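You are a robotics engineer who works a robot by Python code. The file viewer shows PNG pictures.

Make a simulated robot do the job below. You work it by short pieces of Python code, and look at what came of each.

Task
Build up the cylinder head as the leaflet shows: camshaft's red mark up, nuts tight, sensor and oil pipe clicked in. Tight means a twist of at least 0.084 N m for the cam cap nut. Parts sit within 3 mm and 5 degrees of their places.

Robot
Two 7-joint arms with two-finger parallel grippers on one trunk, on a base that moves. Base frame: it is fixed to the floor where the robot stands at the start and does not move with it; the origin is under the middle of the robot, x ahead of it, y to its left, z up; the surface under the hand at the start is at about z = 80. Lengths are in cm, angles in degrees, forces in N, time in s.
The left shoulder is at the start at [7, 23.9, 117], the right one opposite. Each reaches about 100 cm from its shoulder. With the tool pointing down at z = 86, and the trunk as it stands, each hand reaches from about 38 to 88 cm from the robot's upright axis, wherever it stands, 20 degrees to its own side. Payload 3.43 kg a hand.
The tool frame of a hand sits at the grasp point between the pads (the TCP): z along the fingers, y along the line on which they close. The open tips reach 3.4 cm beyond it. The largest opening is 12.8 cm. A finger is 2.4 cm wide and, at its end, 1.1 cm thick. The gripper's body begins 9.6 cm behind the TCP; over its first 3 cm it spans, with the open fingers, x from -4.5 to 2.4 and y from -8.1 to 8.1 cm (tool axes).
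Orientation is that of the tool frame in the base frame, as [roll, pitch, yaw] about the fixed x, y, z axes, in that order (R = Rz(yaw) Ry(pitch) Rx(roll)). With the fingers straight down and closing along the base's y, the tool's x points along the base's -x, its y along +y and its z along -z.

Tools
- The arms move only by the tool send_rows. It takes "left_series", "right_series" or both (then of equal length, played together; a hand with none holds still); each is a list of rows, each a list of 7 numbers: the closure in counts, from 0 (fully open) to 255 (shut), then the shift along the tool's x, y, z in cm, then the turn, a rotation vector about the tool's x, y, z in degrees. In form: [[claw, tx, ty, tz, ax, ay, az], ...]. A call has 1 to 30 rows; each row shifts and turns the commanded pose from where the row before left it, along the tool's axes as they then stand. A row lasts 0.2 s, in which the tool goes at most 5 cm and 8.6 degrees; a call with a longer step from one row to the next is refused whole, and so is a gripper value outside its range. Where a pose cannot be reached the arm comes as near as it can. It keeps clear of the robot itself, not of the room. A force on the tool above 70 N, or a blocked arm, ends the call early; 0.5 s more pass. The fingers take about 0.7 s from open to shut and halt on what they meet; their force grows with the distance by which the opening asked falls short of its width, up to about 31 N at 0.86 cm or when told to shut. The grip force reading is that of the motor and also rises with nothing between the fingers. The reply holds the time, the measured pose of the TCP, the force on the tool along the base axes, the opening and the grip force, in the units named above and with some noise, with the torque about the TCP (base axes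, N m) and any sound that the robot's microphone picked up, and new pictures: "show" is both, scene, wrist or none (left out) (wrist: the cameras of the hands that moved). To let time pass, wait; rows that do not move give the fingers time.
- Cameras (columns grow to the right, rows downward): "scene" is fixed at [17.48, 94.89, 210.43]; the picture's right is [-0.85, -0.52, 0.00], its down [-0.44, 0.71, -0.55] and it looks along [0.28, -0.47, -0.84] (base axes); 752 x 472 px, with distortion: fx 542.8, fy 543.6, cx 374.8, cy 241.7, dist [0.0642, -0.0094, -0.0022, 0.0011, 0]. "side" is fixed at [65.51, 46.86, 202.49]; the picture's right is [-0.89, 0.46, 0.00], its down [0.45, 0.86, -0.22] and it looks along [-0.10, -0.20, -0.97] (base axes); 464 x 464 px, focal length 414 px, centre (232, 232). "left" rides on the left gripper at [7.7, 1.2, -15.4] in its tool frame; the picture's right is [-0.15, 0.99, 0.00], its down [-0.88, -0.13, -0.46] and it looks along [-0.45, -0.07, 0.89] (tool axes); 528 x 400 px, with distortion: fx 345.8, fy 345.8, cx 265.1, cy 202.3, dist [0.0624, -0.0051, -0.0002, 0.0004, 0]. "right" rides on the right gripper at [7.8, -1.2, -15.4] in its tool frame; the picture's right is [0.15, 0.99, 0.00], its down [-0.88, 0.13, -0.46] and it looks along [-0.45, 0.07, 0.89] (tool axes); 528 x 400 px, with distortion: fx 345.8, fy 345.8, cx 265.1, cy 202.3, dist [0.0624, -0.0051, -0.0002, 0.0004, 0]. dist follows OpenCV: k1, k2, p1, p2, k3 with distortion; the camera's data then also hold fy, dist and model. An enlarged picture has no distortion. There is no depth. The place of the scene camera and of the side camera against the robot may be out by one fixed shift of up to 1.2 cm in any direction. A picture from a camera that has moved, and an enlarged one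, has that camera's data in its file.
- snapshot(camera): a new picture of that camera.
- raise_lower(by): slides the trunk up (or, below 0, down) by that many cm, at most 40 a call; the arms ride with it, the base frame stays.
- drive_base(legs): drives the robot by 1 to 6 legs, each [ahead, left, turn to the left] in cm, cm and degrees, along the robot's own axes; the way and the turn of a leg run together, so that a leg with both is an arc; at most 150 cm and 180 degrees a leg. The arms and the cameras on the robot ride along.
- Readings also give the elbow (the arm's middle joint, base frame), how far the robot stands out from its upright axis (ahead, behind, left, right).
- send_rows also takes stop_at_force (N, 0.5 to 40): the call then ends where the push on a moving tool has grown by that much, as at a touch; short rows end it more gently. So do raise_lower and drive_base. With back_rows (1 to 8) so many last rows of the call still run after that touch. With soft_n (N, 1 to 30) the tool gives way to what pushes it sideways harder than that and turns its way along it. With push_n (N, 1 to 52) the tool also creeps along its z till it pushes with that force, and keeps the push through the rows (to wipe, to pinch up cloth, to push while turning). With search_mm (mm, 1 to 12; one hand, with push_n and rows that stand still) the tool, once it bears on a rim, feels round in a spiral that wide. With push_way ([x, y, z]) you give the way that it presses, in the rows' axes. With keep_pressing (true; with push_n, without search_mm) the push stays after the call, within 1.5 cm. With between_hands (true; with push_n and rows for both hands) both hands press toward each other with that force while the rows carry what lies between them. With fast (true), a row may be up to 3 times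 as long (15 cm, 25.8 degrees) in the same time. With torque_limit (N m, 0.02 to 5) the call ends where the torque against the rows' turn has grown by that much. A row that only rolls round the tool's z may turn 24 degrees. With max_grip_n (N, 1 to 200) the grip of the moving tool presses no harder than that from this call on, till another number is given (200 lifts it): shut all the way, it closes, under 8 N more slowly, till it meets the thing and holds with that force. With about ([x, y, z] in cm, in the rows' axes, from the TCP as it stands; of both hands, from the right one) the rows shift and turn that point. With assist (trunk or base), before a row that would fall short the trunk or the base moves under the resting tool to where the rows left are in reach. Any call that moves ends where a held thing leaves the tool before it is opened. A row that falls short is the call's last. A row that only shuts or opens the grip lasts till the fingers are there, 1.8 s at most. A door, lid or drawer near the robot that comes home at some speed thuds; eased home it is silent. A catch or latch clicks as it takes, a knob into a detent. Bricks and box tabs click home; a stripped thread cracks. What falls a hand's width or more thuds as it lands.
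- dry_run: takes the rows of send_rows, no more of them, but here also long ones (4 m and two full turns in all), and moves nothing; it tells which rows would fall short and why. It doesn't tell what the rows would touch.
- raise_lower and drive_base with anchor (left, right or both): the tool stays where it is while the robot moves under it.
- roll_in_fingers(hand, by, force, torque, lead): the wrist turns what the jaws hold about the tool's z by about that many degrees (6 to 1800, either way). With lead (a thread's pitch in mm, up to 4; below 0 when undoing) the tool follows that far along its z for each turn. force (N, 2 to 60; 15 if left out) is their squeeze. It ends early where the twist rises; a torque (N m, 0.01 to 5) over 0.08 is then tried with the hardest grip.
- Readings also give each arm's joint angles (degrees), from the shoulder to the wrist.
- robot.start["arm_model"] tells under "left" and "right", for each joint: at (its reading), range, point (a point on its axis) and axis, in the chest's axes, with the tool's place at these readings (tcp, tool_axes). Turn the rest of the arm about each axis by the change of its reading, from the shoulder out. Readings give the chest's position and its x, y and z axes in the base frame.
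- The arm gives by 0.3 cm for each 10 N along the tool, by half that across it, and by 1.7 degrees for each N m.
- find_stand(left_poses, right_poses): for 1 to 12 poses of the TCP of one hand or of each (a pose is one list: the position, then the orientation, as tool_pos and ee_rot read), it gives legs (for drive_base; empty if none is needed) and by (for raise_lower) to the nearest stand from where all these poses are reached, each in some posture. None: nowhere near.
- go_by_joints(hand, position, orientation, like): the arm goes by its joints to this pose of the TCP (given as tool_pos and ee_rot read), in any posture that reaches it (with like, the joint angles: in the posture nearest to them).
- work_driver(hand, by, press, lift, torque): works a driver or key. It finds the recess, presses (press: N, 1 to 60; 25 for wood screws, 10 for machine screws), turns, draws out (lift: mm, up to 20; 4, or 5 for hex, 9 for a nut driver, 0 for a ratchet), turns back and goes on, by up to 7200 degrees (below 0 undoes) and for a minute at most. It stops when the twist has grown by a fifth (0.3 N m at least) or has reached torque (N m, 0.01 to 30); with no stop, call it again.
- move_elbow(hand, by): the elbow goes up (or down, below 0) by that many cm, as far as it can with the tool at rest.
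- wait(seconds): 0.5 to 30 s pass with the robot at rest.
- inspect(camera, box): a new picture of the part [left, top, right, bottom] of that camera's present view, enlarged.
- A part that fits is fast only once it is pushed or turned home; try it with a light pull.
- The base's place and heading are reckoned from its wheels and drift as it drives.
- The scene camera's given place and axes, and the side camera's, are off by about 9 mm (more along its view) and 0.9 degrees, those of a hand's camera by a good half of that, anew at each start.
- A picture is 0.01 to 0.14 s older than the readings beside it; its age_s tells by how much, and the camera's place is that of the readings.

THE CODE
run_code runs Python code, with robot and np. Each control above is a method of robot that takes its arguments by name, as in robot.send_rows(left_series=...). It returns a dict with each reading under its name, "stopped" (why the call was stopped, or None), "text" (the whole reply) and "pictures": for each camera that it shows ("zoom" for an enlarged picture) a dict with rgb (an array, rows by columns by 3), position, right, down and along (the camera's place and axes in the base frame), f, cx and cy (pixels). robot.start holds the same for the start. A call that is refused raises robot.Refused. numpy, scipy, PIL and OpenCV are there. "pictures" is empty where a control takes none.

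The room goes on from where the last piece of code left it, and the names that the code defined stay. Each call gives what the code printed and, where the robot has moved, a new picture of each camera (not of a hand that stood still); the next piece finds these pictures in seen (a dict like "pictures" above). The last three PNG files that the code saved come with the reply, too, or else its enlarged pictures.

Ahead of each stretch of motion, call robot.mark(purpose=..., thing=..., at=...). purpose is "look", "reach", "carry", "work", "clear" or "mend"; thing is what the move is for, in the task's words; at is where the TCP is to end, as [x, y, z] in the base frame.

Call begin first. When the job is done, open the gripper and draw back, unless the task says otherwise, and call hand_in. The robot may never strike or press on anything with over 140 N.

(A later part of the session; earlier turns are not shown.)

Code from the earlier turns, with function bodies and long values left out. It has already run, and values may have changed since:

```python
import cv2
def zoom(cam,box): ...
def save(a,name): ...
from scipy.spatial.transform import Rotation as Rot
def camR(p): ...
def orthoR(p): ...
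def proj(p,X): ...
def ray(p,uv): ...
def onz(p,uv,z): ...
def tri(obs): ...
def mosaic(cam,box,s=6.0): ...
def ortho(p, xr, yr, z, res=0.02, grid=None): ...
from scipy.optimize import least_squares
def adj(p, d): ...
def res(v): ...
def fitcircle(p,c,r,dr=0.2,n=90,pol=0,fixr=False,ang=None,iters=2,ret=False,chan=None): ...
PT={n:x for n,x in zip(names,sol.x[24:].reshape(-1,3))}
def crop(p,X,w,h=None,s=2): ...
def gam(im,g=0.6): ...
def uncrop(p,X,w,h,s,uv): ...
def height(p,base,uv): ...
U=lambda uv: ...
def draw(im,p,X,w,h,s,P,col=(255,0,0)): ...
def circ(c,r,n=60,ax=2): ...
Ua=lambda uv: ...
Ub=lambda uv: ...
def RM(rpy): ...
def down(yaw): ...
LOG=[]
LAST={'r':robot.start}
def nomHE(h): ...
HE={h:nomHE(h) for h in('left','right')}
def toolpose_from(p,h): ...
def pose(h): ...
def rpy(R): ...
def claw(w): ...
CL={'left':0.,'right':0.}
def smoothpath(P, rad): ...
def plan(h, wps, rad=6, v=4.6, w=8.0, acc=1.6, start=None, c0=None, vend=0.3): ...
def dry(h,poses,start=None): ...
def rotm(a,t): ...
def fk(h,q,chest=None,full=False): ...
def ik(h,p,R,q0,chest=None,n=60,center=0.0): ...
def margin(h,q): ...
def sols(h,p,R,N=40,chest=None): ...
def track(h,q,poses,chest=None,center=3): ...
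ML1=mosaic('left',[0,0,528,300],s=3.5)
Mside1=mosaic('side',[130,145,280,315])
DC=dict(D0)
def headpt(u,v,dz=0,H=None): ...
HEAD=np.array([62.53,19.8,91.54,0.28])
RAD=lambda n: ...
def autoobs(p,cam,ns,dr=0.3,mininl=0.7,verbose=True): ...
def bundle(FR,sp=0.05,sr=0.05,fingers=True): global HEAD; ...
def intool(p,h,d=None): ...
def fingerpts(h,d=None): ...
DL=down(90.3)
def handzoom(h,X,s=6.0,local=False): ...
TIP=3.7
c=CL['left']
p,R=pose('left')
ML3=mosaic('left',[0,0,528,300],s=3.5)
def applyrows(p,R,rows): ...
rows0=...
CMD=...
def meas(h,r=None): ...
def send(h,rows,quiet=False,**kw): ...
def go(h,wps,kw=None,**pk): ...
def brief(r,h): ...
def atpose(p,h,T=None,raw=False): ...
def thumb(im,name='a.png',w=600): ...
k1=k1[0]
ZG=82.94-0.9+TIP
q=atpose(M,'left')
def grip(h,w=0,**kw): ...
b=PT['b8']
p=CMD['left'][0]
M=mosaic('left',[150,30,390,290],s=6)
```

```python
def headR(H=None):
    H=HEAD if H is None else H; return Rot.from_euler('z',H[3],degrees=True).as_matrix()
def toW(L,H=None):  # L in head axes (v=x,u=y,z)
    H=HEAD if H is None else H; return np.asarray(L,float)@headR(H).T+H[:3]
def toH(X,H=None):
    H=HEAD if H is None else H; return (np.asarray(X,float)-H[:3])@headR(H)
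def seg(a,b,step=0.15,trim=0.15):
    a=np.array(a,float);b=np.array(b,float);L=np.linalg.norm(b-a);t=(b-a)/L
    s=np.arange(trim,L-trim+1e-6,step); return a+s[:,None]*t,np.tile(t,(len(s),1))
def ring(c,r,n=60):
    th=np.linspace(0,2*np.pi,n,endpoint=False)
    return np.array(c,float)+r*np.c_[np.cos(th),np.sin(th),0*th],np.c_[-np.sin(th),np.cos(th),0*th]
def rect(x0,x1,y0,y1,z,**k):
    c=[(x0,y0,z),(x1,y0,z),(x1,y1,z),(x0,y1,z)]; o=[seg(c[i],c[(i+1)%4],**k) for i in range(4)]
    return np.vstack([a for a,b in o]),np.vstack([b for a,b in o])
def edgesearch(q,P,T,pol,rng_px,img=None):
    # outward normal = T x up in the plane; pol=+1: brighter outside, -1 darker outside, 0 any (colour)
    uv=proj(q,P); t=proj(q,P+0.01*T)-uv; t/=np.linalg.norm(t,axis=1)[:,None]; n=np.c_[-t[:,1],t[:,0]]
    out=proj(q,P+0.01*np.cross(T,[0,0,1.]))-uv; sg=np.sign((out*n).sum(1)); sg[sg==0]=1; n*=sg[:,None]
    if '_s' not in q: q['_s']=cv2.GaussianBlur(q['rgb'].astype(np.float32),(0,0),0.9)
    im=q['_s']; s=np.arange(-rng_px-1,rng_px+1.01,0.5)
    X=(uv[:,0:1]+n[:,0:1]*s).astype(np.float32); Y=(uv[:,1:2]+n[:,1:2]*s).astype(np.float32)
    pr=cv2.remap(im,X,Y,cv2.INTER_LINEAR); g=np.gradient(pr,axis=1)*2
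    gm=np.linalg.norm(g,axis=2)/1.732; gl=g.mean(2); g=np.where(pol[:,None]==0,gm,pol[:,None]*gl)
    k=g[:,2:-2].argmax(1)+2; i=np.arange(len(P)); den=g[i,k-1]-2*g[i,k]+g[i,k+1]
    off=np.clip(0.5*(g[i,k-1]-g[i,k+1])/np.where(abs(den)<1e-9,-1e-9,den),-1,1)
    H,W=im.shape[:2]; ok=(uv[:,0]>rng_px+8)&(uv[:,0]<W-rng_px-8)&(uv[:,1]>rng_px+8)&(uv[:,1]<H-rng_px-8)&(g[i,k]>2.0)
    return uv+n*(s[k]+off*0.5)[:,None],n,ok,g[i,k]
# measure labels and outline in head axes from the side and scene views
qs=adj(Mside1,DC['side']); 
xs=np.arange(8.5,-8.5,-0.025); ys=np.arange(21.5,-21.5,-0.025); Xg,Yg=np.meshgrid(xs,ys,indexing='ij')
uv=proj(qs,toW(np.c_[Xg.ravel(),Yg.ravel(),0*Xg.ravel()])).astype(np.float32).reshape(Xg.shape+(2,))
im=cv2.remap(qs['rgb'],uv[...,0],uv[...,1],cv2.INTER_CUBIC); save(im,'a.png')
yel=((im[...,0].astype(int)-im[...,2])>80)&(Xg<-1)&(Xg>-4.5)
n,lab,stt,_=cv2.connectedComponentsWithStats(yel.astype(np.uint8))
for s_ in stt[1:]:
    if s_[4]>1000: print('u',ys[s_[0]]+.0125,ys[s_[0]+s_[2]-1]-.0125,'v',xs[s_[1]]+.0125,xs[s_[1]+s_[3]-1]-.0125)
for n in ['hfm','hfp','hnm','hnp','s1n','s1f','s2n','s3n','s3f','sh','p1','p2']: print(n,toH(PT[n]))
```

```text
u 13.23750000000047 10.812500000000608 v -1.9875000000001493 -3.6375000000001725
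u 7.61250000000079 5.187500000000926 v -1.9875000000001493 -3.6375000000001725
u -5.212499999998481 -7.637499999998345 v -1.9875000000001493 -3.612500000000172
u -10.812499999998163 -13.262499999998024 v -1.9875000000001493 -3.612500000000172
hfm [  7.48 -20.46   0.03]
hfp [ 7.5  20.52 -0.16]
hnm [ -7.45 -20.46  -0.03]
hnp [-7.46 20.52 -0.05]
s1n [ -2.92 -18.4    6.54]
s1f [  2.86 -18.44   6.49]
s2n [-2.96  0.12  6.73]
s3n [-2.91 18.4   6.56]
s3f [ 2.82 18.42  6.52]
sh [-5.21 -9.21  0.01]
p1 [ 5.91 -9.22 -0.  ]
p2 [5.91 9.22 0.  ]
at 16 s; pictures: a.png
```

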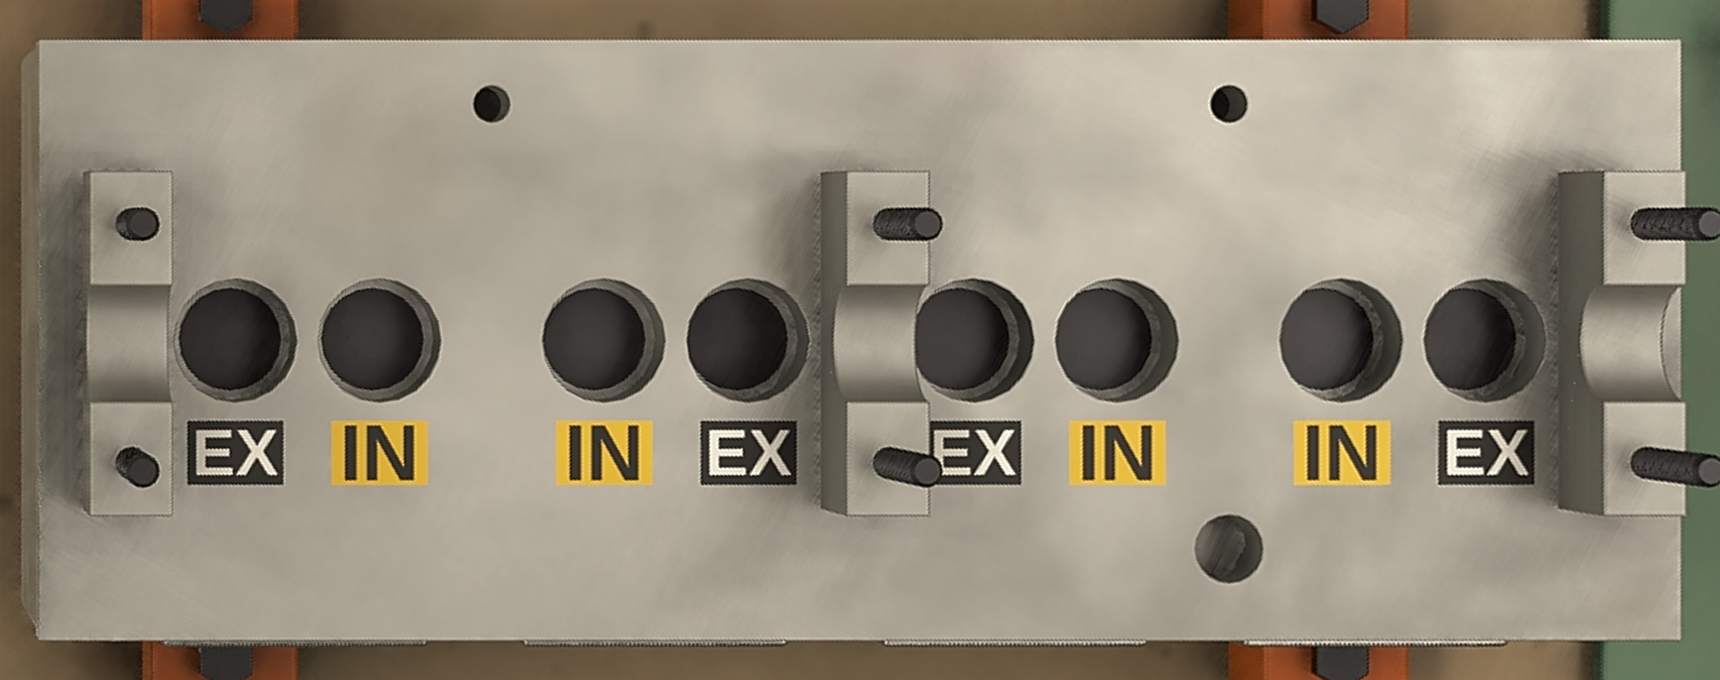

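```python
STATE=dict(seated=set(),cam=False,caps=set(),sensor=False)
BU=[-15.6,-12,-6.4,-2.8,2.8,6.4,12,15.6]
def headmodel():
    P=[];T=[];pol=[];lab=[]
    def add(pt,po,l): P.append(pt[0]);T.append(pt[1]);pol.extend([po]*len(pt[0]));lab.extend([l]*len(pt[0]))
    for i,u in enumerate(BU):
        if i+1 not in STATE['seated']: add(ring([0,u,0],1.527,70),1,f'b{i+1}')
        ex=i in(0,3,4,7)
        add(rect(-3.6,-2.0,u-1.2,u+1.2,0.01,step=0.15,trim=0.2),1 if ex else 0,f'l{i+1}')
    if not STATE['sensor']: add(ring([-5.2,-9.2,0],0.842,45),1,'sh')
    add(ring([5.9,-9.2,0],0.447,30),1,'p1'); add(ring([5.9,9.2,0],0.447,30),1,'p2')
    add(rect(-7.5,7.5,-20.5,20.5,0,step=0.4,trim=0.4),-1,'out')
    return np.vstack(P),np.vstack(T),np.array(pol),np.array(lab)
def occluded(PW,campos,T,w,held=None,world=True):
    d=campos-PW; L=np.linalg.norm(d,axis=1)[:,None]; s=np.r_[np.arange(0.12,9,0.15),np.arange(9,45,0.4)]
    S=PW[:,None,:]+(d/L)[:,None,:]*np.minimum(s[None,:,None],L[:,:,None]-1.0)
    occ=np.zeros(len(PW),bool); m=0.15
    if world:
        A=toH(S); v,u,z=A[...,0],A[...,1],A[...,2]
        for k,uc in enumerate((-18.4,0,18.4)):
            ht=5.2 if k in STATE['caps'] else 2.9
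            occ|=((abs(v)<4.2+m)&(abs(u-uc)<1+m)&(z<ht+m)&(z>0)).any(1)
            occ|=((np.hypot(abs(v)-2.9,u-uc)<(0.8 if k in STATE['caps'] else 0.4)+m)&(z<6.7)&(z>0)).any(1)
        for i in STATE['seated']: occ|=((np.hypot(v,u-BU[i-1])<1.5+m)&(z<1.3)&(z>0)).any(1)
        if STATE['cam']:
            occ|=((np.hypot(v,z-2.85)<2.55)&(abs(u)<21)).any(1); occ|=((np.hypot(v,z-2.85)<4.7)&(u>20.8)&(u<23.2)).any(1)
        if STATE['sensor']: occ|=((np.hypot(v+5.2,u+9.2)<1.4)&(z<4)).any(1)
    if T is not None:
        B=(S-T[0])@T[1]; x,y,z=B[...,0],abs(B[...,1]),B[...,2]
        th=np.where(z>0.3,1.35,2.3)
        occ|=((abs(x)<1.5)&(y>w/2-0.2)&(y<w/2+th)&(z<TIP+0.1)&(z>-10)).any(1)
        occ|=((z<-9.3)&(x<2.7)&(y<9)).any(1)
        if held is not None: occ|=held(B).any(1)
    return occ
def fithead(M,h,held=None,T=None,sp=0.3,sr=0.15,show=None,w=None,ranges=(28,10,4,3),skip=()):
    T=T or CMD[h]; w=LAST['r'][h+'_grip_width'] if w is None else w
    P,Tg,pol,lab=headmodel(); PW=toW(P); TW=Tg@headR().T
    sm=cv2.GaussianBlur(M['rgb'].astype(np.float32),(0,0),0.9); k=M['f']/2075
    def Tof(d): return T[0]+d[:3],Rot.from_rotvec(d[3:],degrees=True).as_matrix()@T[1]
    d=np.zeros(6); q=atpose(M,h,T)
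    front=((PW-q['position'])@q['along']>5)&~np.isin(lab,skip); uv=proj(q,PW); H,W=M['rgb'].shape[:2]
    front&=(uv[:,0]>0)&(uv[:,0]<W)&(uv[:,1]>0)&(uv[:,1]<H)
    PW,TW,pol,lab=PW[front],TW[front],pol[front],lab[front]
    for rg in ranges:
        q=atpose(M,h,Tof(d)); q['_s']=sm
        vis=~occluded(PW,q['position'],Tof(d),w,held)
        if rg>8: vis&=np.array([l[0]!='l' for l in lab])|(rg<12)
        E,n,ok,g=edgesearch(q,PW,TW,pol,max(2,rg*k)); ok&=vis
        wt=np.where(lab=='out',0.35,1.0)[ok]
        def f(d): return np.r_[((proj(atpose(M,h,Tof(d)),PW[ok])-E[ok])*n[ok]).sum(1)*wt/1.5,d[:3]/sp*2,d[3:]/sr*2]
        s=least_squares(f,d,loss='cauchy',f_scale=max(1,rg/8)); d=s.x
    e=s.fun[:-6]*1.5/wt
    info={l:(int((lab[ok]==l).sum()),round(float(np.median(abs(e[lab[ok]==l]))),1)) for l in np.unique(lab[ok]).tolist()}
    if show is not None:
        for a,ee in zip(proj(atpose(M,h,Tof(d)),PW[ok]),e): cv2.circle(show,(int(round(a[0])),int(round(a[1]))),2,(0,255,0) if abs(ee)<1.5 else (255,0,0),-1)
    return Tof(d),d,info
def mark_pts(im,q,P,col=(0,255,255),r=1):
    for a in proj(q,P): cv2.circle(im,(int(round(a[0])),int(round(a[1]))),r,col,-1)
heldT=lambda B:(np.hypot(B[...,0],B[...,1])<1.7)&(B[...,2]>2.6)&(B[...,2]<5.6)
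im=gam(M['rgb']).copy()
Ta,d,info=fithead(M,'left',heldT,show=im); print(d,info)
Ta2,d2,info=fithead(M,'left',heldT,sr=1.0); print(d2,info)
qt=intool(M,'left')
top=fitcircle(qt,[0,0,2.8],1.5,dr=0.15,iters=3,ang=np.linspace(120,240,50),fixr=True); print('top',top)
print('top all',fitcircle(qt,[0,0,2.8],1.5,dr=0.1,iters=3))
bot=fitcircle(qt,[0,0,5.4],1.5,dr=0.2,iters=3,ang=np.linspace(-65,65,50),fixr=True); print('bot',bot)
mark_pts(im,qt,circ(top[0],1.5)); mark_pts(im,qt,circ(bot[0],1.5),(255,0,255))
print('bore in tool',(headpt(15.6,0)-Ta[0])@Ta[1],(headpt(15.6,0)-Ta2[0])@Ta2[1])
save(im[500:1500,300:1400],'a.png')
```

```text
[ 0.07  0.06 -0.05 -0.28  0.03  0.23] {'b6': (39, 0.4), 'b7': (28, 0.5), 'l6': (26, 0.3), 'l7': (2, 0.4), 'l8': (5, 0.3), 'out': (73, 0.8)}
[ 0.1   0.06 -0.04 -0.23  0.24  0.21] {'b6': (39, 0.4), 'b7': (28, 0.5), 'l6': (28, 0.3), 'l7': (2, 0.4), 'l8': (4, 0.4), 'out': (73, 0.7)}
top (array([-0.03, -0.03,  2.8 ]), 1.5, np.float64(0.96))
top all (array([-0.03, -0.03,  2.8 ]), np.float64(1.4977519092788187), np.float64(0.6666666666666666))
bot (array([-0.11, -0.04,  5.4 ]), 1.5, np.float64(0.9))
bore in tool [-0.05 -0.07  6.71] [-0.05 -0.08  6.71]
at 16 s; pictures: a.png
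```

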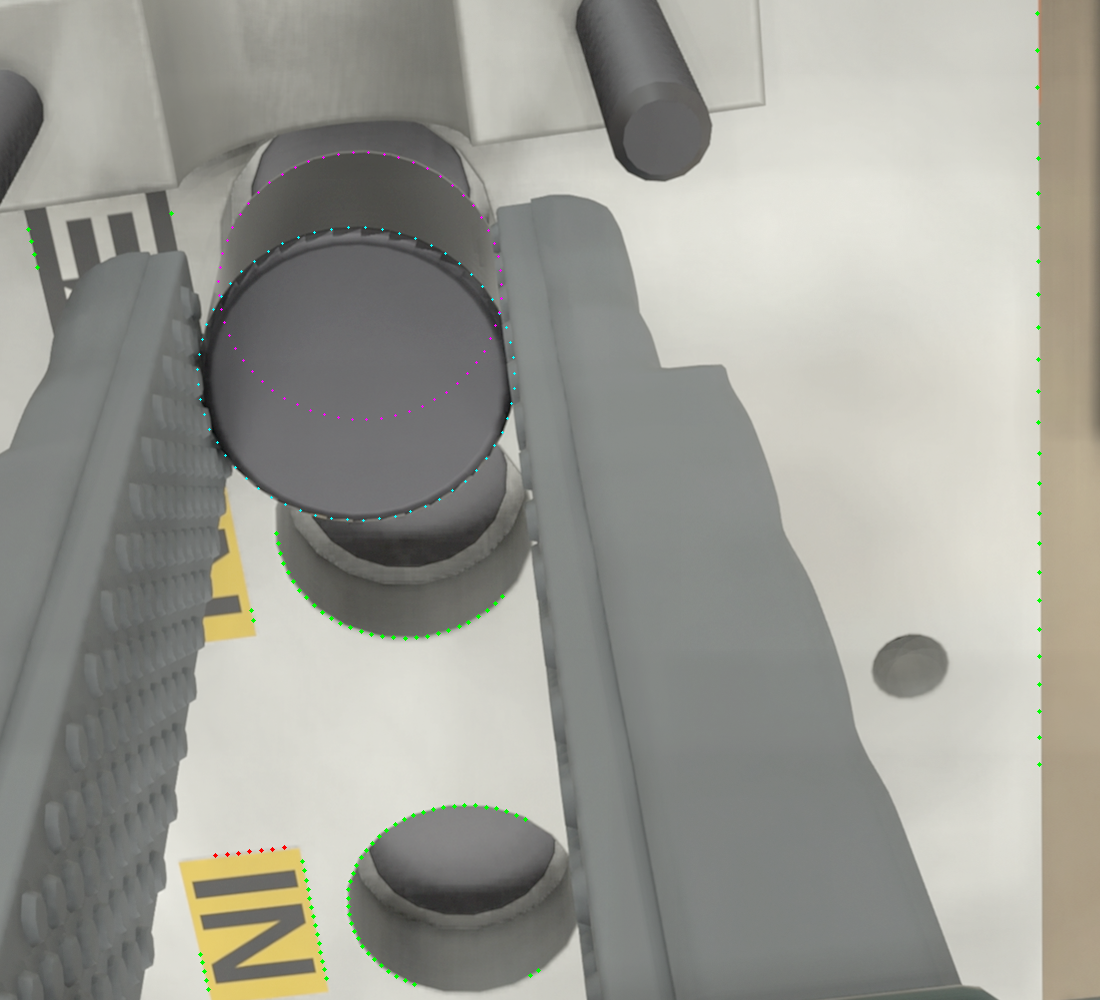

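```python
c=CL['left']
rows=[[c,-0.01,-0.035,0.35,0,0,0]]+[[c,0,0,dz,0,0,0] for dz in (0.45,0.35,0.3,0.4,0.45,0.35,0.2)]
r=send('left',rows,stop_at_force=8)
M=mosaic('left',[150,30,390,290],s=4); im=gam(M['rgb']).copy()
Ta,d,info=fithead(M,'left',heldT,show=im); print(d,info)
print('bore in tool',(headpt(15.6,0)-Ta[0])@Ta[1]); print('top all',fitcircle(intool(M,'left'),[0,0,2.8],1.5,dr=0.1,iters=3))
thumb(im,w=700)
```

```text
t=18.2 stop=None pos=[62.63, 35.43, 95.57] cmd=[62.57 35.46 95.55] rot=[-179.7, 0.1, 90.5] F=[-0.5, -0.4, -0.2] T=[0.01, 0.0, -0.02] w=2.84 gf=31.1 J=[96, 53, -95, 96, 94, -90, -46]
[ 0.09  0.02  0.09 -0.16  0.01  0.16] {'b6': (19, 0.5), 'b7': (43, 0.4), 'l6': (8, 1.1), 'l7': (3, 0.5), 'l8': (3, 0.1), 'out': (59, 0.9)}
bore in tool [-0.02 -0.06  3.99]
top all (array([-0.04, -0.03,  2.8 ]), np.float64(1.4953118186162941), np.float64(0.7666666666666667))
at 18 s; pictures: scene, left, side, a.png
```

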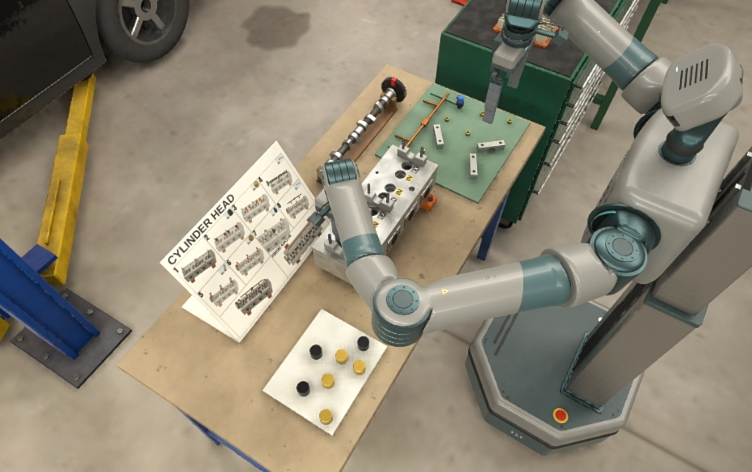

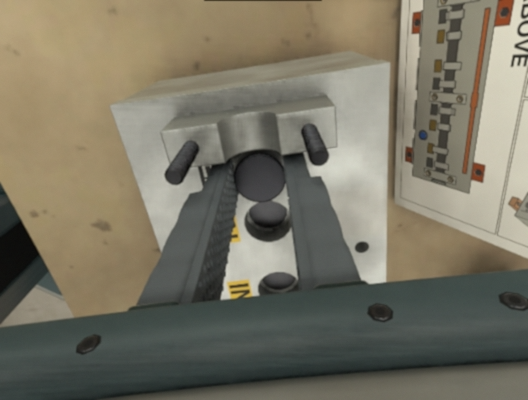

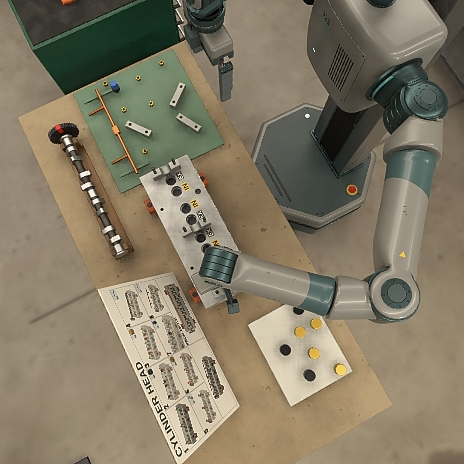

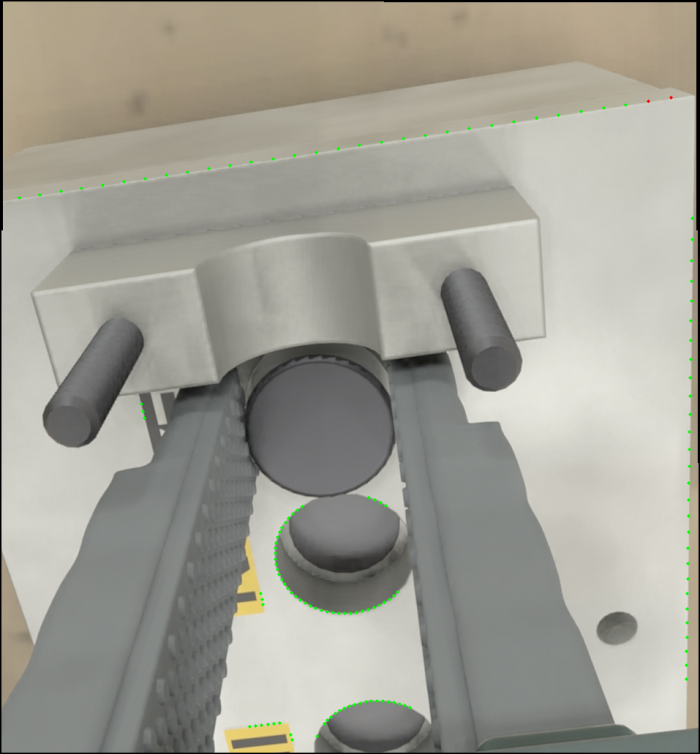

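```python
DL=down(90.35)
def tap_leave_and_reach(n,name):
    p=CMD['left'][0]; k=PT[n]
    robot.mark(purpose='clear',thing='tappet',at=[p[0],p[1],104.5])
    grip('left',4.2,quiet=True)
    robot.mark(purpose='reach',thing=name,at=[k[0],k[1],ZG])
    r=go('left',[([p[0],p[1],105.5],DL),([k[0],k[1],104],DL),([k[0],k[1],87.6],DL)],rad=[(4,4),(9,11)])
    M=mosaic('left',[205,110,320,210],s=6); q=atpose(M,'left')
    c,rr,inl=fitcircle(q,[k[0],k[1],82.94],1.5,dr=0.3,iters=3,ang=np.linspace(200,340,60),fixr=True)
    c2,rr2,inl2=fitcircle(q,c,1.5,dr=0.1,iters=2)
    print('seen',c-k,inl,c2-k,rr2,inl2); return c,inl,M
STATE['seated'].add(8)
c,inl,M=tap_leave_and_reach('K3','black tappet'); thumb(gam(M['rgb']),w=400)
```

```text
t=22.0 stop=None pos=[55.95, 60.38, 87.76] cmd=[55.79 60.26 87.6 ] rot=[-179.9, 0.0, 90.2] F=[-0.2, 0.7, -0.4] T=[0.0, -0.03, 0.01] w=4.16 gf=0.0 J=[92, 74, -100, 86, 91, -82, -77]
seen [-0.15 -0.22 -0.  ] 1.0 [-0.15 -0.22 -0.  ] 1.4947040504792735 0.9777777777777777
at 22 s; pictures: scene, left, side, a.png
```

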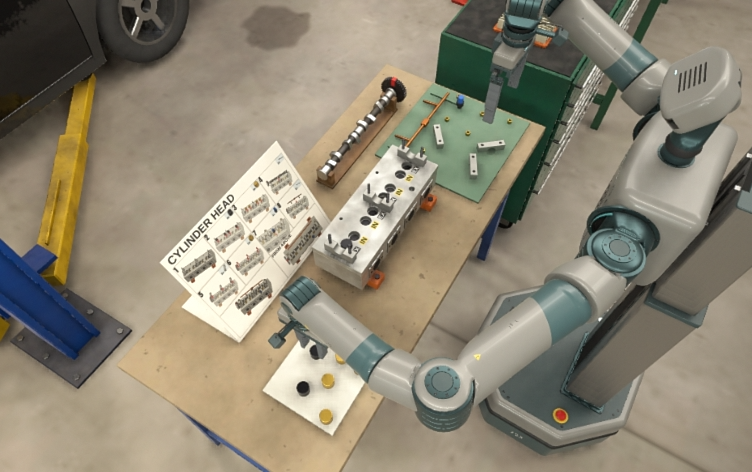

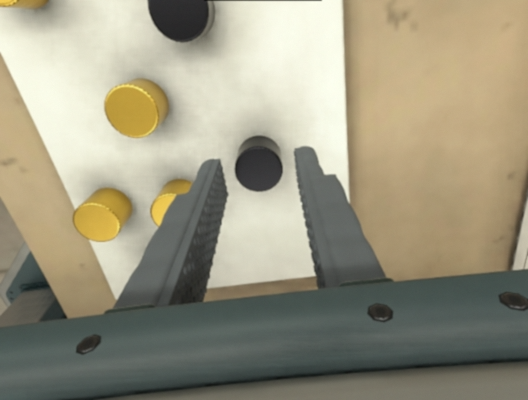

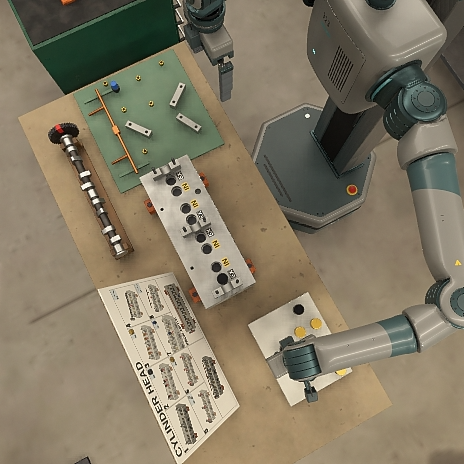

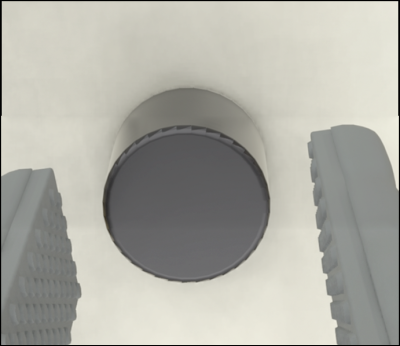

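```python
def tap_pick_carry(c,bi,name):
    r=go('left',[([c[0],c[1],86.8],DL),([c[0],c[1],ZG-0.05],DL)],rad=0.4,v=0.7,acc=0.6,kw=dict(stop_at_force=5,quiet=True))
    if r['stopped']: brief(r,'left'); return False
    r=grip('left',quiet=True)
    if not 2.7<r['left_grip_width']<3.0: brief(r,'left'); return False
    b=headpt(BU[bi-1],0)+OFFB; p=CMD['left'][0]
    robot.mark(purpose='carry',thing=name,at=[b[0],b[1],95.6])
    r=go('left',[([p[0],p[1],106.5],DL),([b[0],b[1],106.5],DL),([b[0],b[1],98.3],DL)],rad=[(11,9),(4,4)])
    return not r['stopped']
def tap_measure(bi,save_=True):
    M=mosaic('left',[165,40,375,290],s=5); im=gam(M['rgb']).copy()
    Ta,d,info=fithead(M,'left',heldT,show=im); qt=intool(M,'left')
    far=fitcircle(qt,[0,0,2.8],1.5,dr=0.25,iters=3,ang=np.linspace(120,240,50),fixr=True)
    top=fitcircle(qt,far[0],1.5,dr=0.08,iters=2)
    bot=fitcircle(qt,far[0]+[-0.08,0,2.6],1.5,dr=0.12,iters=3,ang=np.linspace(-65,65,50),fixr=True)
    b=(headpt(BU[bi-1],0)-Ta[0])@Ta[1]
    print('d',d,info); print('far',far,'\ntop',top,'\nbot',bot,'\nbore',b)
    mark_pts(im,qt,circ(far[0],1.5)); mark_pts(im,qt,circ(bot[0],1.5),(255,0,255)); 
    if save_: thumb(im,w=700)
    return far,bot,b
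OFFB=np.array([-0.08,-0.05,0])
ok=tap_pick_carry(c,5,'black tappet')
if ok: far,bot,b=tap_measure(5)
```

```text
t=28.0 stop=None pos=[62.57, 22.46, 98.27] cmd=[62.63 22.6  98.3 ] rot=[-179.8, 0.0, 90.2] F=[0.1, 0.0, -0.8] T=[0.03, -0.01, -0.01] w=2.83 gf=30.8 J=[98, 40, -94, 98, 96, -90, -32]
d [-0.02 -0.15 -0.01 -0.17 -0.54  0.05] {'b3': (46, 0.3), 'b4': (23, 0.4), 'b5': (28, 0.8), 'b6': (70, 0.4), 'l3': (35, 0.3), 'l4': (12, 0.3), 'l5': (20, 0.6), 'l6': (46, 0.5)}
far (array([ 0.06, -0.03,  2.8 ]), 1.5, np.float64(1.0)) 
top (array([ 0.06, -0.04,  2.8 ]), np.float64(1.5007592585434637), np.float64(0.7444444444444445)) 
bot (array([ 0.02, -0.04,  5.4 ]), 1.5, np.float64(0.74)) 
bore [0.22 0.04 6.65]
at 28 s; pictures: scene, left, side, a.png
```

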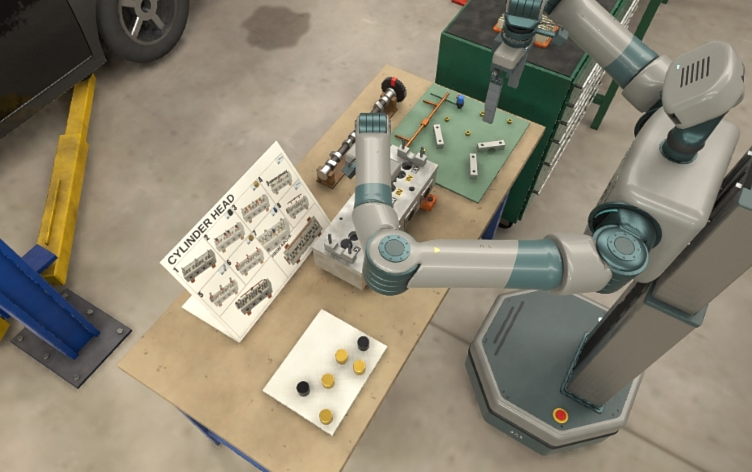

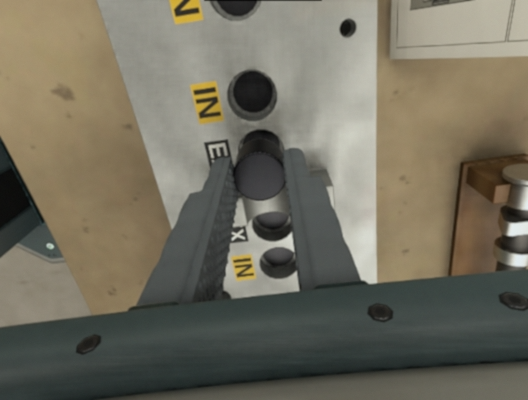

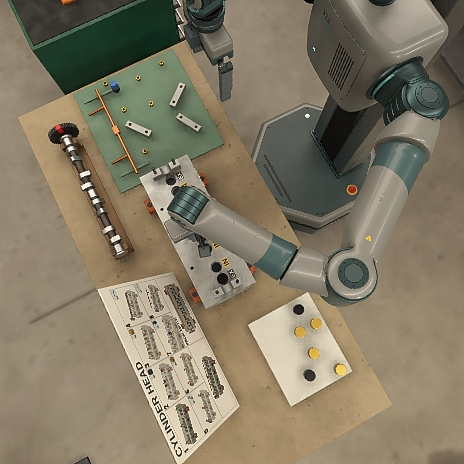

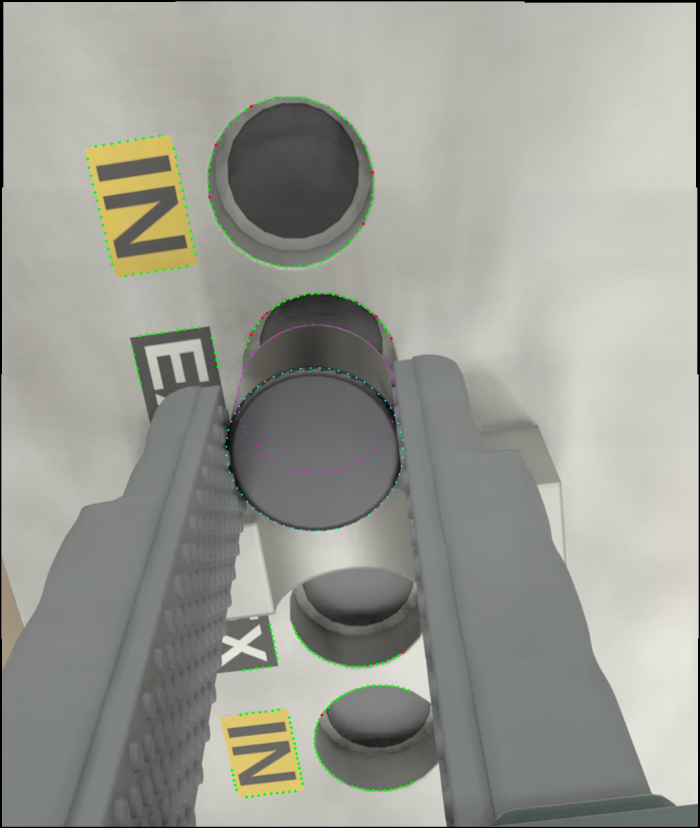

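```python
def tap_insert(far,bot,b,bi,extra=0.35):
    cx=(far[0][0]+bot[0][0]+0.06)/2; cy=(far[0][1]+bot[0][1])/2
    dx,dy=b[0]-cx,b[1]-cy; D=b[2]+1.4-5.4+extra; c=CL['left']
    if max(abs(dx),abs(dy))>0.45 or far[2]<0.6: print('odd',dx,dy); return False
    rest=D-1.45
    rows=[[c,dx*0.7,dy*0.7,0.3,0,0,0],[c,dx*0.3,dy*0.3,0.4,0,0,0]]+[[c,0,0,dz,0,0,0] for dz in (0.4,0.35,rest*0.27,rest*0.3,rest*0.27,rest*0.16)]
    r=send('left',rows,stop_at_force=7)
    M=mosaic('left',[165,40,375,290],s=3); im=gam(M['rgb']).copy()
    Ta,d,info=fithead(M,'left',heldT,show=im); bb=(headpt(BU[bi-1],0)-Ta[0])@Ta[1]
    t=fitcircle(intool(M,'left'),far[0],1.5,dr=0.15,iters=3,ang=np.linspace(120,240,50),fixr=True)
    print('corr',round(dx,2),round(dy,2),'bore in tool',bb,'tappet',t); thumb(im,w=400)
    ok=bb[2]<4.2
    if ok: STATE['seated'].add(bi)
    return ok
ok=tap_insert(far,bot,b,5); print(ok)
```

```text
t=30.0 stop=None pos=[62.68, 22.64, 95.55] cmd=[62.71 22.75 95.3 ] rot=[-179.9, 0.1, 90.2] F=[-0.1, -3.0, 0.9] T=[-0.08, -0.01, 0.01] w=2.83 gf=30.9 J=[95, 41, -95, 99, 94, -88, -32]
corr 0.16 0.07 bore in tool [0.09 0.   3.78] tappet (array([ 0.14, -0.04,  2.8 ]), 1.5, np.float64(0.84))
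True
at 30 s; pictures: scene, left, side, a.png
```

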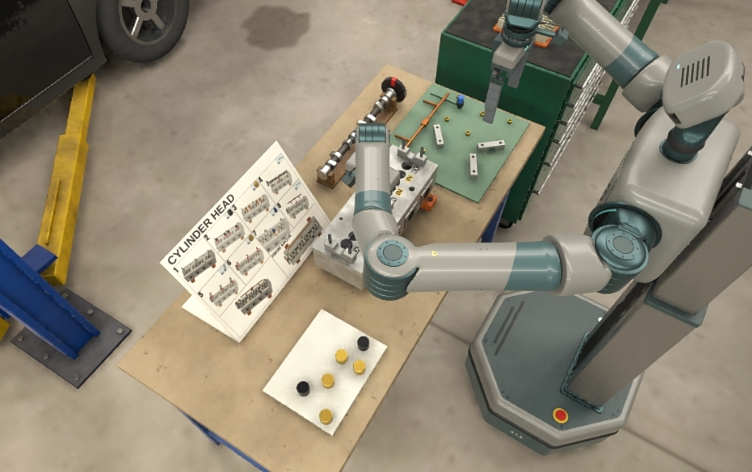

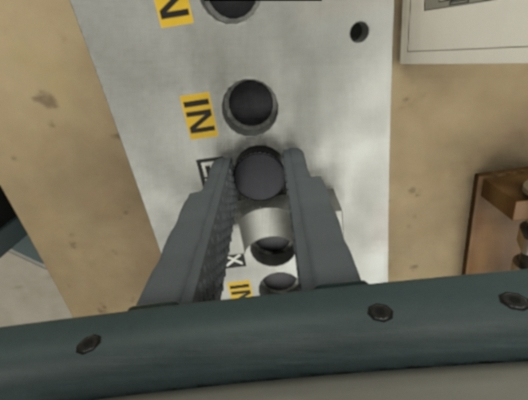

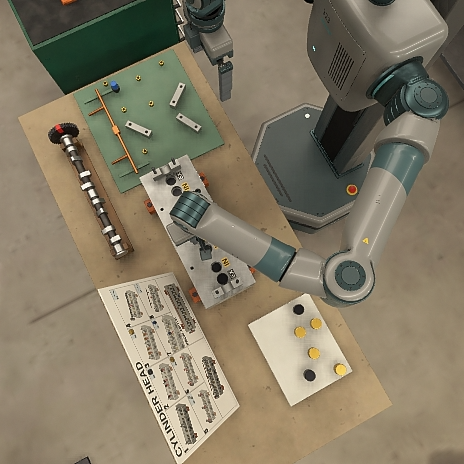

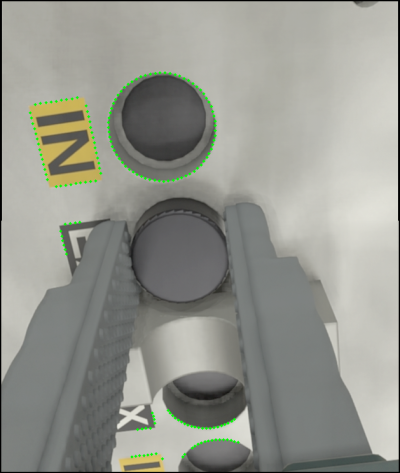

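```python
c,inl,M=tap_leave_and_reach('K4','black tappet')
def seatcheck(bis,cams_=('scene','side')):
    Ms={'scene':mosaic('scene',[330,150,430,265]),'side':mosaic('side',[155,160,250,300])}; ims=[]
    for bi in bis:
        b=headpt(BU[bi-1],0); o=[]
        for cn in cams_:
            q=adj(Ms[cn],DC[cn]); dirn=(b-q['position'])[:2]; a0=np.degrees(np.arctan2(dirn[1],dirn[0]))
            cc,rr,il=fitcircle(q,b+[0,0,1.2],1.5,dr=0.3,iters=3,ang=np.linspace(a0-70,a0+70,50),fixr=True,pol=0)
            zz=height(q,b,proj(q,cc)[0]); o.append((cn,round(zz[0]-b[2],2),zz[1],round(il,2)))
        print(bi,o)
    return Ms
Ms=seatcheck([5,8]); thumb(gam(Ms['scene']['rgb']),w=600)
```

```text
t=34.9 stop=None pos=[53.24, 69.44, 87.62] cmd=[53.11 69.29 87.6 ] rot=[-179.8, 0.3, 90.2] F=[0.5, 0.4, 0.1] T=[-0.02, 0.0, -0.01] w=4.13 gf=0.1 J=[88, 77, -96, 75, 92, -82, -92]
seen [-0.15 -0.31  0.  ] 1.0 [-0.15 -0.32  0.  ] 1.4962273390911227 0.9777777777777777
5 [('scene', np.float64(1.02), np.float64(2.0), np.float64(0.62)), ('side', np.float64(0.73), np.float64(1.2), np.float64(0.8))]
8 [('scene', np.float64(1.1), np.float64(1.3), np.float64(1.0)), ('side', np.float64(0.64), np.float64(0.3), np.float64(1.0))]
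at 35 s; pictures: scene, left, side, a.png
```

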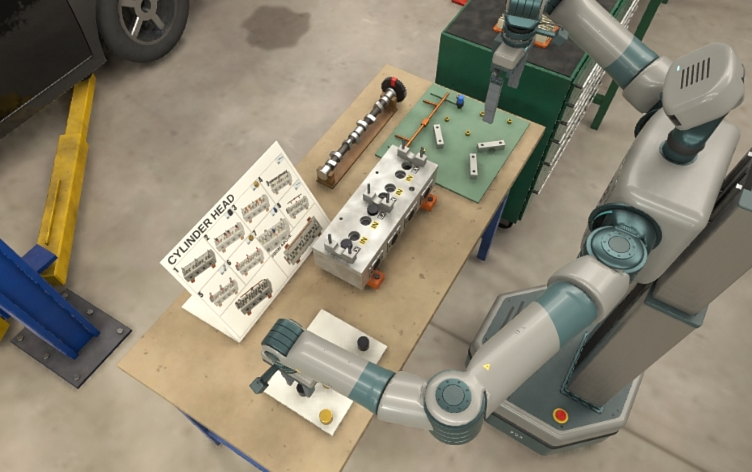

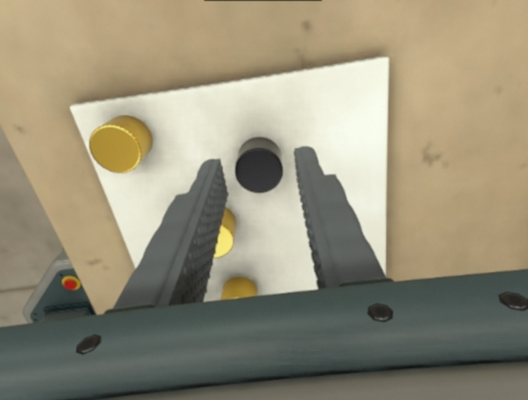

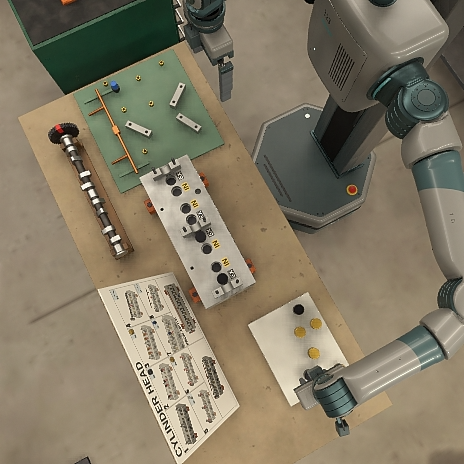

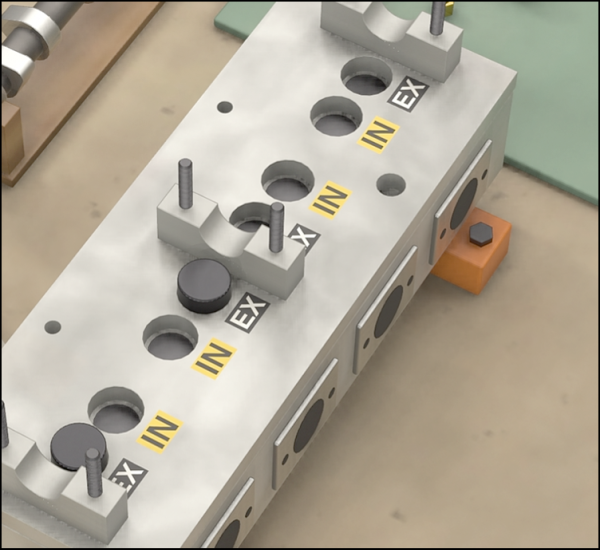

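```python
def tap_pick_carry(c,bi,name):
    r=go('left',[([c[0],c[1],86.8],DL),([c[0],c[1],ZG],DL)],rad=0.4,v=0.7,acc=0.6,kw=dict(stop_at_force=5,quiet=True))
    if r['stopped']: brief(r,'left'); return False
    r=grip('left',quiet=True)
    if not 2.7<r['left_grip_width']<3.0: brief(r,'left'); return False
    b=headpt(BU[bi-1],0)+OFFB; p=CMD['left'][0]
    robot.mark(purpose='carry',thing=name,at=[b[0],b[1],95.6])
    rows,P,R=plan('left',[([p[0],p[1],106.5],DL),([b[0],b[1],106.5],DL),([b[0],b[1],98.8],DL)],rad=[(11,9),(4,4)],start=CMD['left'],vend=0.6)
    r=send('left',rows+[[255.,0,0,dz,0,0,0] for dz in (0.45,0.25,0.1)])
    return not r['stopped']
def tap_insert(far,bot,b,bi,extra=0.25):
    cx=(far[0][0]+bot[0][0]+0.06)/2; cy=(far[0][1]+bot[0][1])/2
    dx,dy=b[0]-cx,b[1]-cy; D=b[2]+1.4-5.4+extra; c=CL['left']
    if max(abs(dx),abs(dy))>0.45 or far[2]<0.6: print('odd',dx,dy); return False
    dx*=0.85; dy*=0.85; gap=b[2]-5.4; rest=D-gap-0.15
    rows=[[c,dx*0.7,dy*0.7,gap*0.25,0,0,0],[c,dx*0.3,dy*0.3,gap*0.35,0,0,0]]+[[c,0,0,dz,0,0,0] for dz in (gap*0.4+0.15,rest*0.27,rest*0.3,rest*0.27,rest*0.16)]
    r=send('left',rows,stop_at_force=7)
    M=mosaic('left',[165,40,375,290],s=3); im=gam(M['rgb']).copy()
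    Ta,d,info=fithead(M,'left',heldT,show=im); bb=(headpt(BU[bi-1],0)-Ta[0])@Ta[1]
    t=fitcircle(intool(M,'left'),far[0],1.5,dr=0.15,iters=3,ang=np.linspace(120,240,50),fixr=True)
    print('corr',round(dx,2),round(dy,2),'d',d,'bore in tool',bb,'tappet',t); thumb(im,w=400)
    ok=bb[2]<4.2
    if ok: STATE['seated'].add(bi)
    return ok
ok=tap_pick_carry(c,4,'black tappet')
if ok: far,bot,b=tap_measure(4,False); ok=tap_insert(far,bot,b,4); print(ok)
```

```text
t=41.9 stop=None pos=[62.63, 16.97, 98.12] cmd=[62.68 17.   98.  ] rot=[-179.8, 0.3, 90.2] F=[0.4, -0.2, -0.4] T=[-0.01, 0.0, 0.02] w=2.86 gf=30.7 J=[98, 34, -94, 98, 96, -90, -27]
d [ 0.02 -0.12  0.08 -0.04 -0.01 -0.04] {'b2': (37, 0.5), 'b3': (27, 0.3), 'b4': (2, 2.6), 'l2': (29, 0.3), 'l3': (6, 0.2), 'l4': (6, 0.2), 'l5': (46, 0.1)}
far (array([ 0.12, -0.04,  2.8 ]), 1.5, np.float64(0.96)) 
top (array([ 0.12, -0.04,  2.8 ]), np.float64(1.5016196339142547), np.float64(0.7222222222222222)) 
bot (array([ 0.1 , -0.05,  5.4 ]), 1.5, np.float64(0.9)) 
bore [0.17 0.06 6.43]
t=44.1 stop=None pos=[62.7, 16.94, 95.45] cmd=[62.77 17.03 95.32] rot=[-179.8, 0.3, 90.2] F=[0.4, -0.5, 1.3] T=[-0.04, -0.02, 0.02] w=2.86 gf=30.9 J=[95, 34, -94, 98, 94, -88, -27]
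corr 0.03 0.09 d [ 0.05 -0.16  0.13 -0.01 -0.01 -0.06] bore in tool [ 0.18 -0.06  3.81] tappet (array([ 0.13, -0.04,  2.8 ]), 1.5, np.float64(1.0))
True
at 44 s; pictures: scene, left, side, a.png
```

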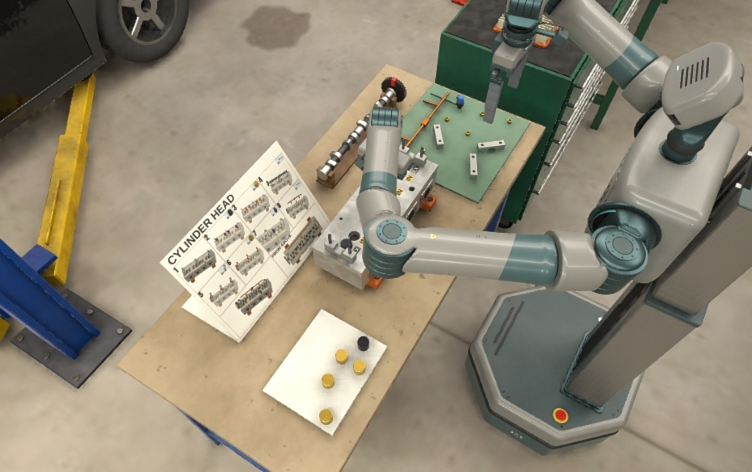

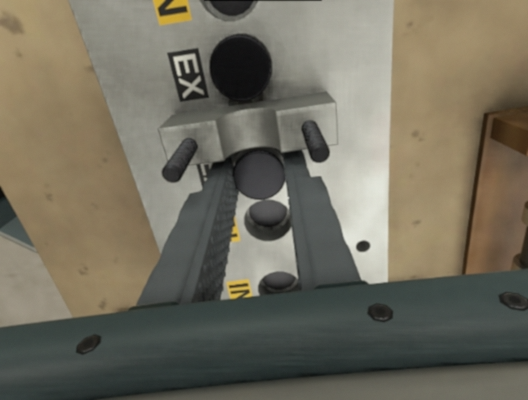

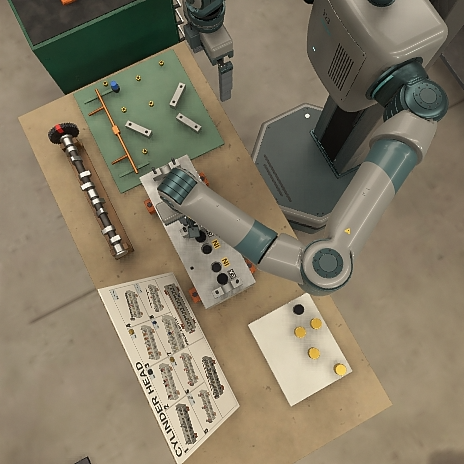

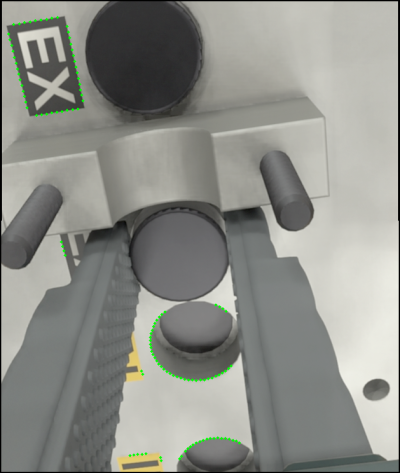

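```python
b1=headpt(BU[0],0)
r=dry('left',[([47,52.3,104],DL),([47,52.3,85.7],DL),([47,52.3,106.5],DL),([b1[0],b1[1],106.5],DL),([b1[0],b1[1],95.4],DL)],start=CMD['left']); print(r['text'])
def tap_cycle(n,bi,name):
    c,inl,M=tap_leave_and_reach(n,name)
    if inl<0.7 or np.linalg.norm((c-PT[n])[:2])>0.55: thumb(gam(M['rgb']),w=500); return False
    if not tap_pick_carry(c,bi,name): return False
    far,bot,b=tap_measure(bi,True)
    return tap_insert(far,bot,b,bi)
if 'short' not in r['text'] or 'no row' in r['text']: print(tap_cycle('K2',1,'black tappet'))
```

```text
every row is in reach
t=49.2 stop=None pos=[47.05, 52.48, 87.43] cmd=[47.08 52.3  87.6 ] rot=[-179.9, 0.0, 90.4] F=[-0.3, 0.5, 0.9] T=[-0.01, 0.02, -0.05] w=4.26 gf=0.0 J=[92, 82, -101, 111, 87, -81, -60]
seen [ 0.04 -0.35 -0.01] 1.0 [ 0.04 -0.33 -0.01] 1.5174394196268706 0.9777777777777777
t=57.5 stop=None pos=[62.78, 4.25, 97.97] cmd=[62.79  4.2  98.  ] rot=[-179.8, 0.0, 90.4] F=[0.4, 0.1, 0.0] T=[-0.06, 0.01, 0.01] w=2.85 gf=31.0 J=[98, 19, -95, 90, 98, -88, -19]
d [-0.   -0.05 -0.11  0.02 -0.   -0.12] {'b1': (20, 0.4), 'b2': (70, 0.5), 'l1': (17, 0.4), 'l2': (46, 0.3), 'out': (3, 0.9), 'sh': (11, 1.2)}
far (array([ 0.23, -0.03,  2.8 ]), 1.5, np.float64(1.0)) 
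top (array([ 0.22, -0.03,  2.8 ]), np.float64(1.4866598362993084), np.float64(0.7444444444444445)) 
bot (array([ 0.19, -0.03,  5.4 ]), 1.5, np.float64(0.94)) 
bore [0.1  0.08 6.25]
t=59.2 stop=stopped in row 6 (left hand): the force on the tool changed by as much as was asked; the commanded pose now lies on the row's line, as far along as the tool got pos=[62.87, 4.03, 96.86] cmd=[62.95  3.99 96.91] rot=[-179.8, 0.1, 90.4] F=[-0.5, -0.6, -1.3] T=[-0.01, -0.02, -0.04] w=2.85 gf=30.8 J=[97, 19, -95, 90, 97, -88, -19]
   >> stopped in row 6 (left hand): the force on the tool changed by as much as was asked; the commanded pose now lies on the row's line, as far along as the tool got
corr -0.12 0.1 d [-0.05 -0.02 -0.19 -0.01 -0.   -0.19] bore in tool [ 0.28 -0.03  5.08] tappet (array([ 0.26, -0.04,  2.8 ]), 1.5, np.float64(0.6))
False
at 59 s; pictures: scene, left, side, a.png
```

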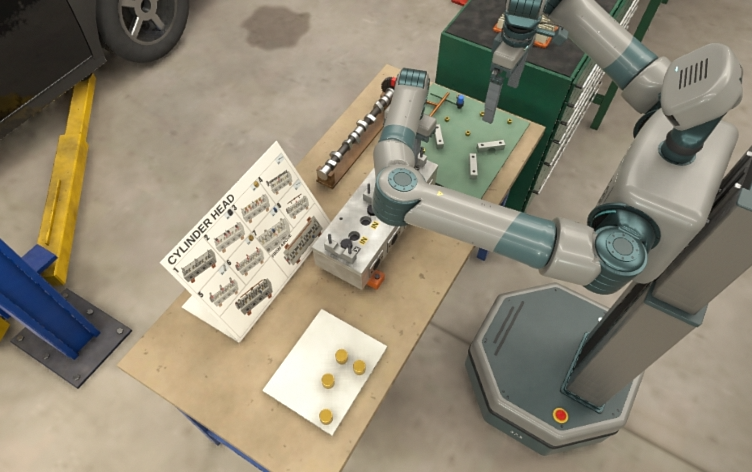

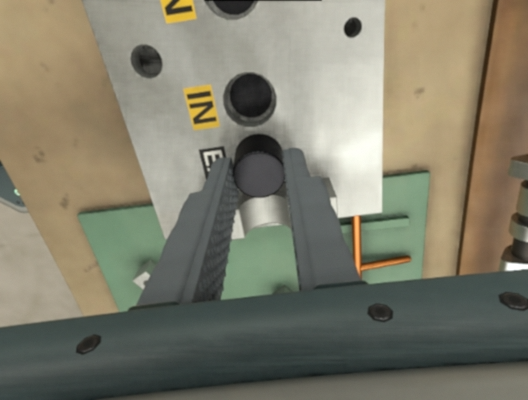

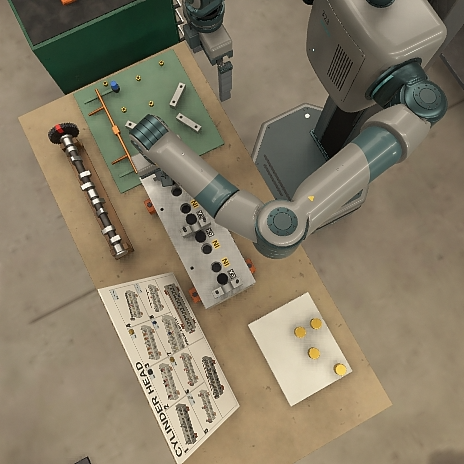

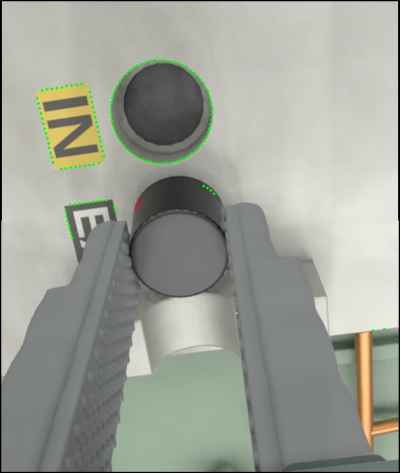

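```python
CMD['left']=(np.array([62.89,4.08,96.85]),CMD['left'][1])
r=send('left',[[255.,0,0,dz,0,0,0] for dz in (0.3,0.4,0.35,0.2)],stop_at_force=8)
M=mosaic('left',[165,40,375,290],s=3); im=gam(M['rgb']).copy()
Ta,d,info=fithead(M,'left',heldT,show=im); bb=(headpt(BU[0],0)-Ta[0])@Ta[1]; print(d,bb); thumb(im,w=400)
```

```text
t=60.5 stop=stopped in row 4 (left hand): the force on the tool changed by as much as was asked; the commanded pose now lies on the row's line, as far along as the tool got pos=[62.84, 4.03, 96.84] cmd=[62.87  4.04 96.88] rot=[179.7, -0.2, 90.2] F=[-0.1, -0.6, -0.9] T=[0.0, 0.02, 0.01] w=2.85 gf=31.0 J=[97, 19, -95, 91, 96, -88, -18]
   >> stopped in row 4 (left hand): the force on the tool changed by as much as was asked; the commanded pose now lies on the row's line, as far along as the tool got
[ 0.07 -0.01 -0.18 -0.   -0.01 -0.29] [ 0.22 -0.06  5.05]
at 60 s; pictures: scene, side, a.png
```

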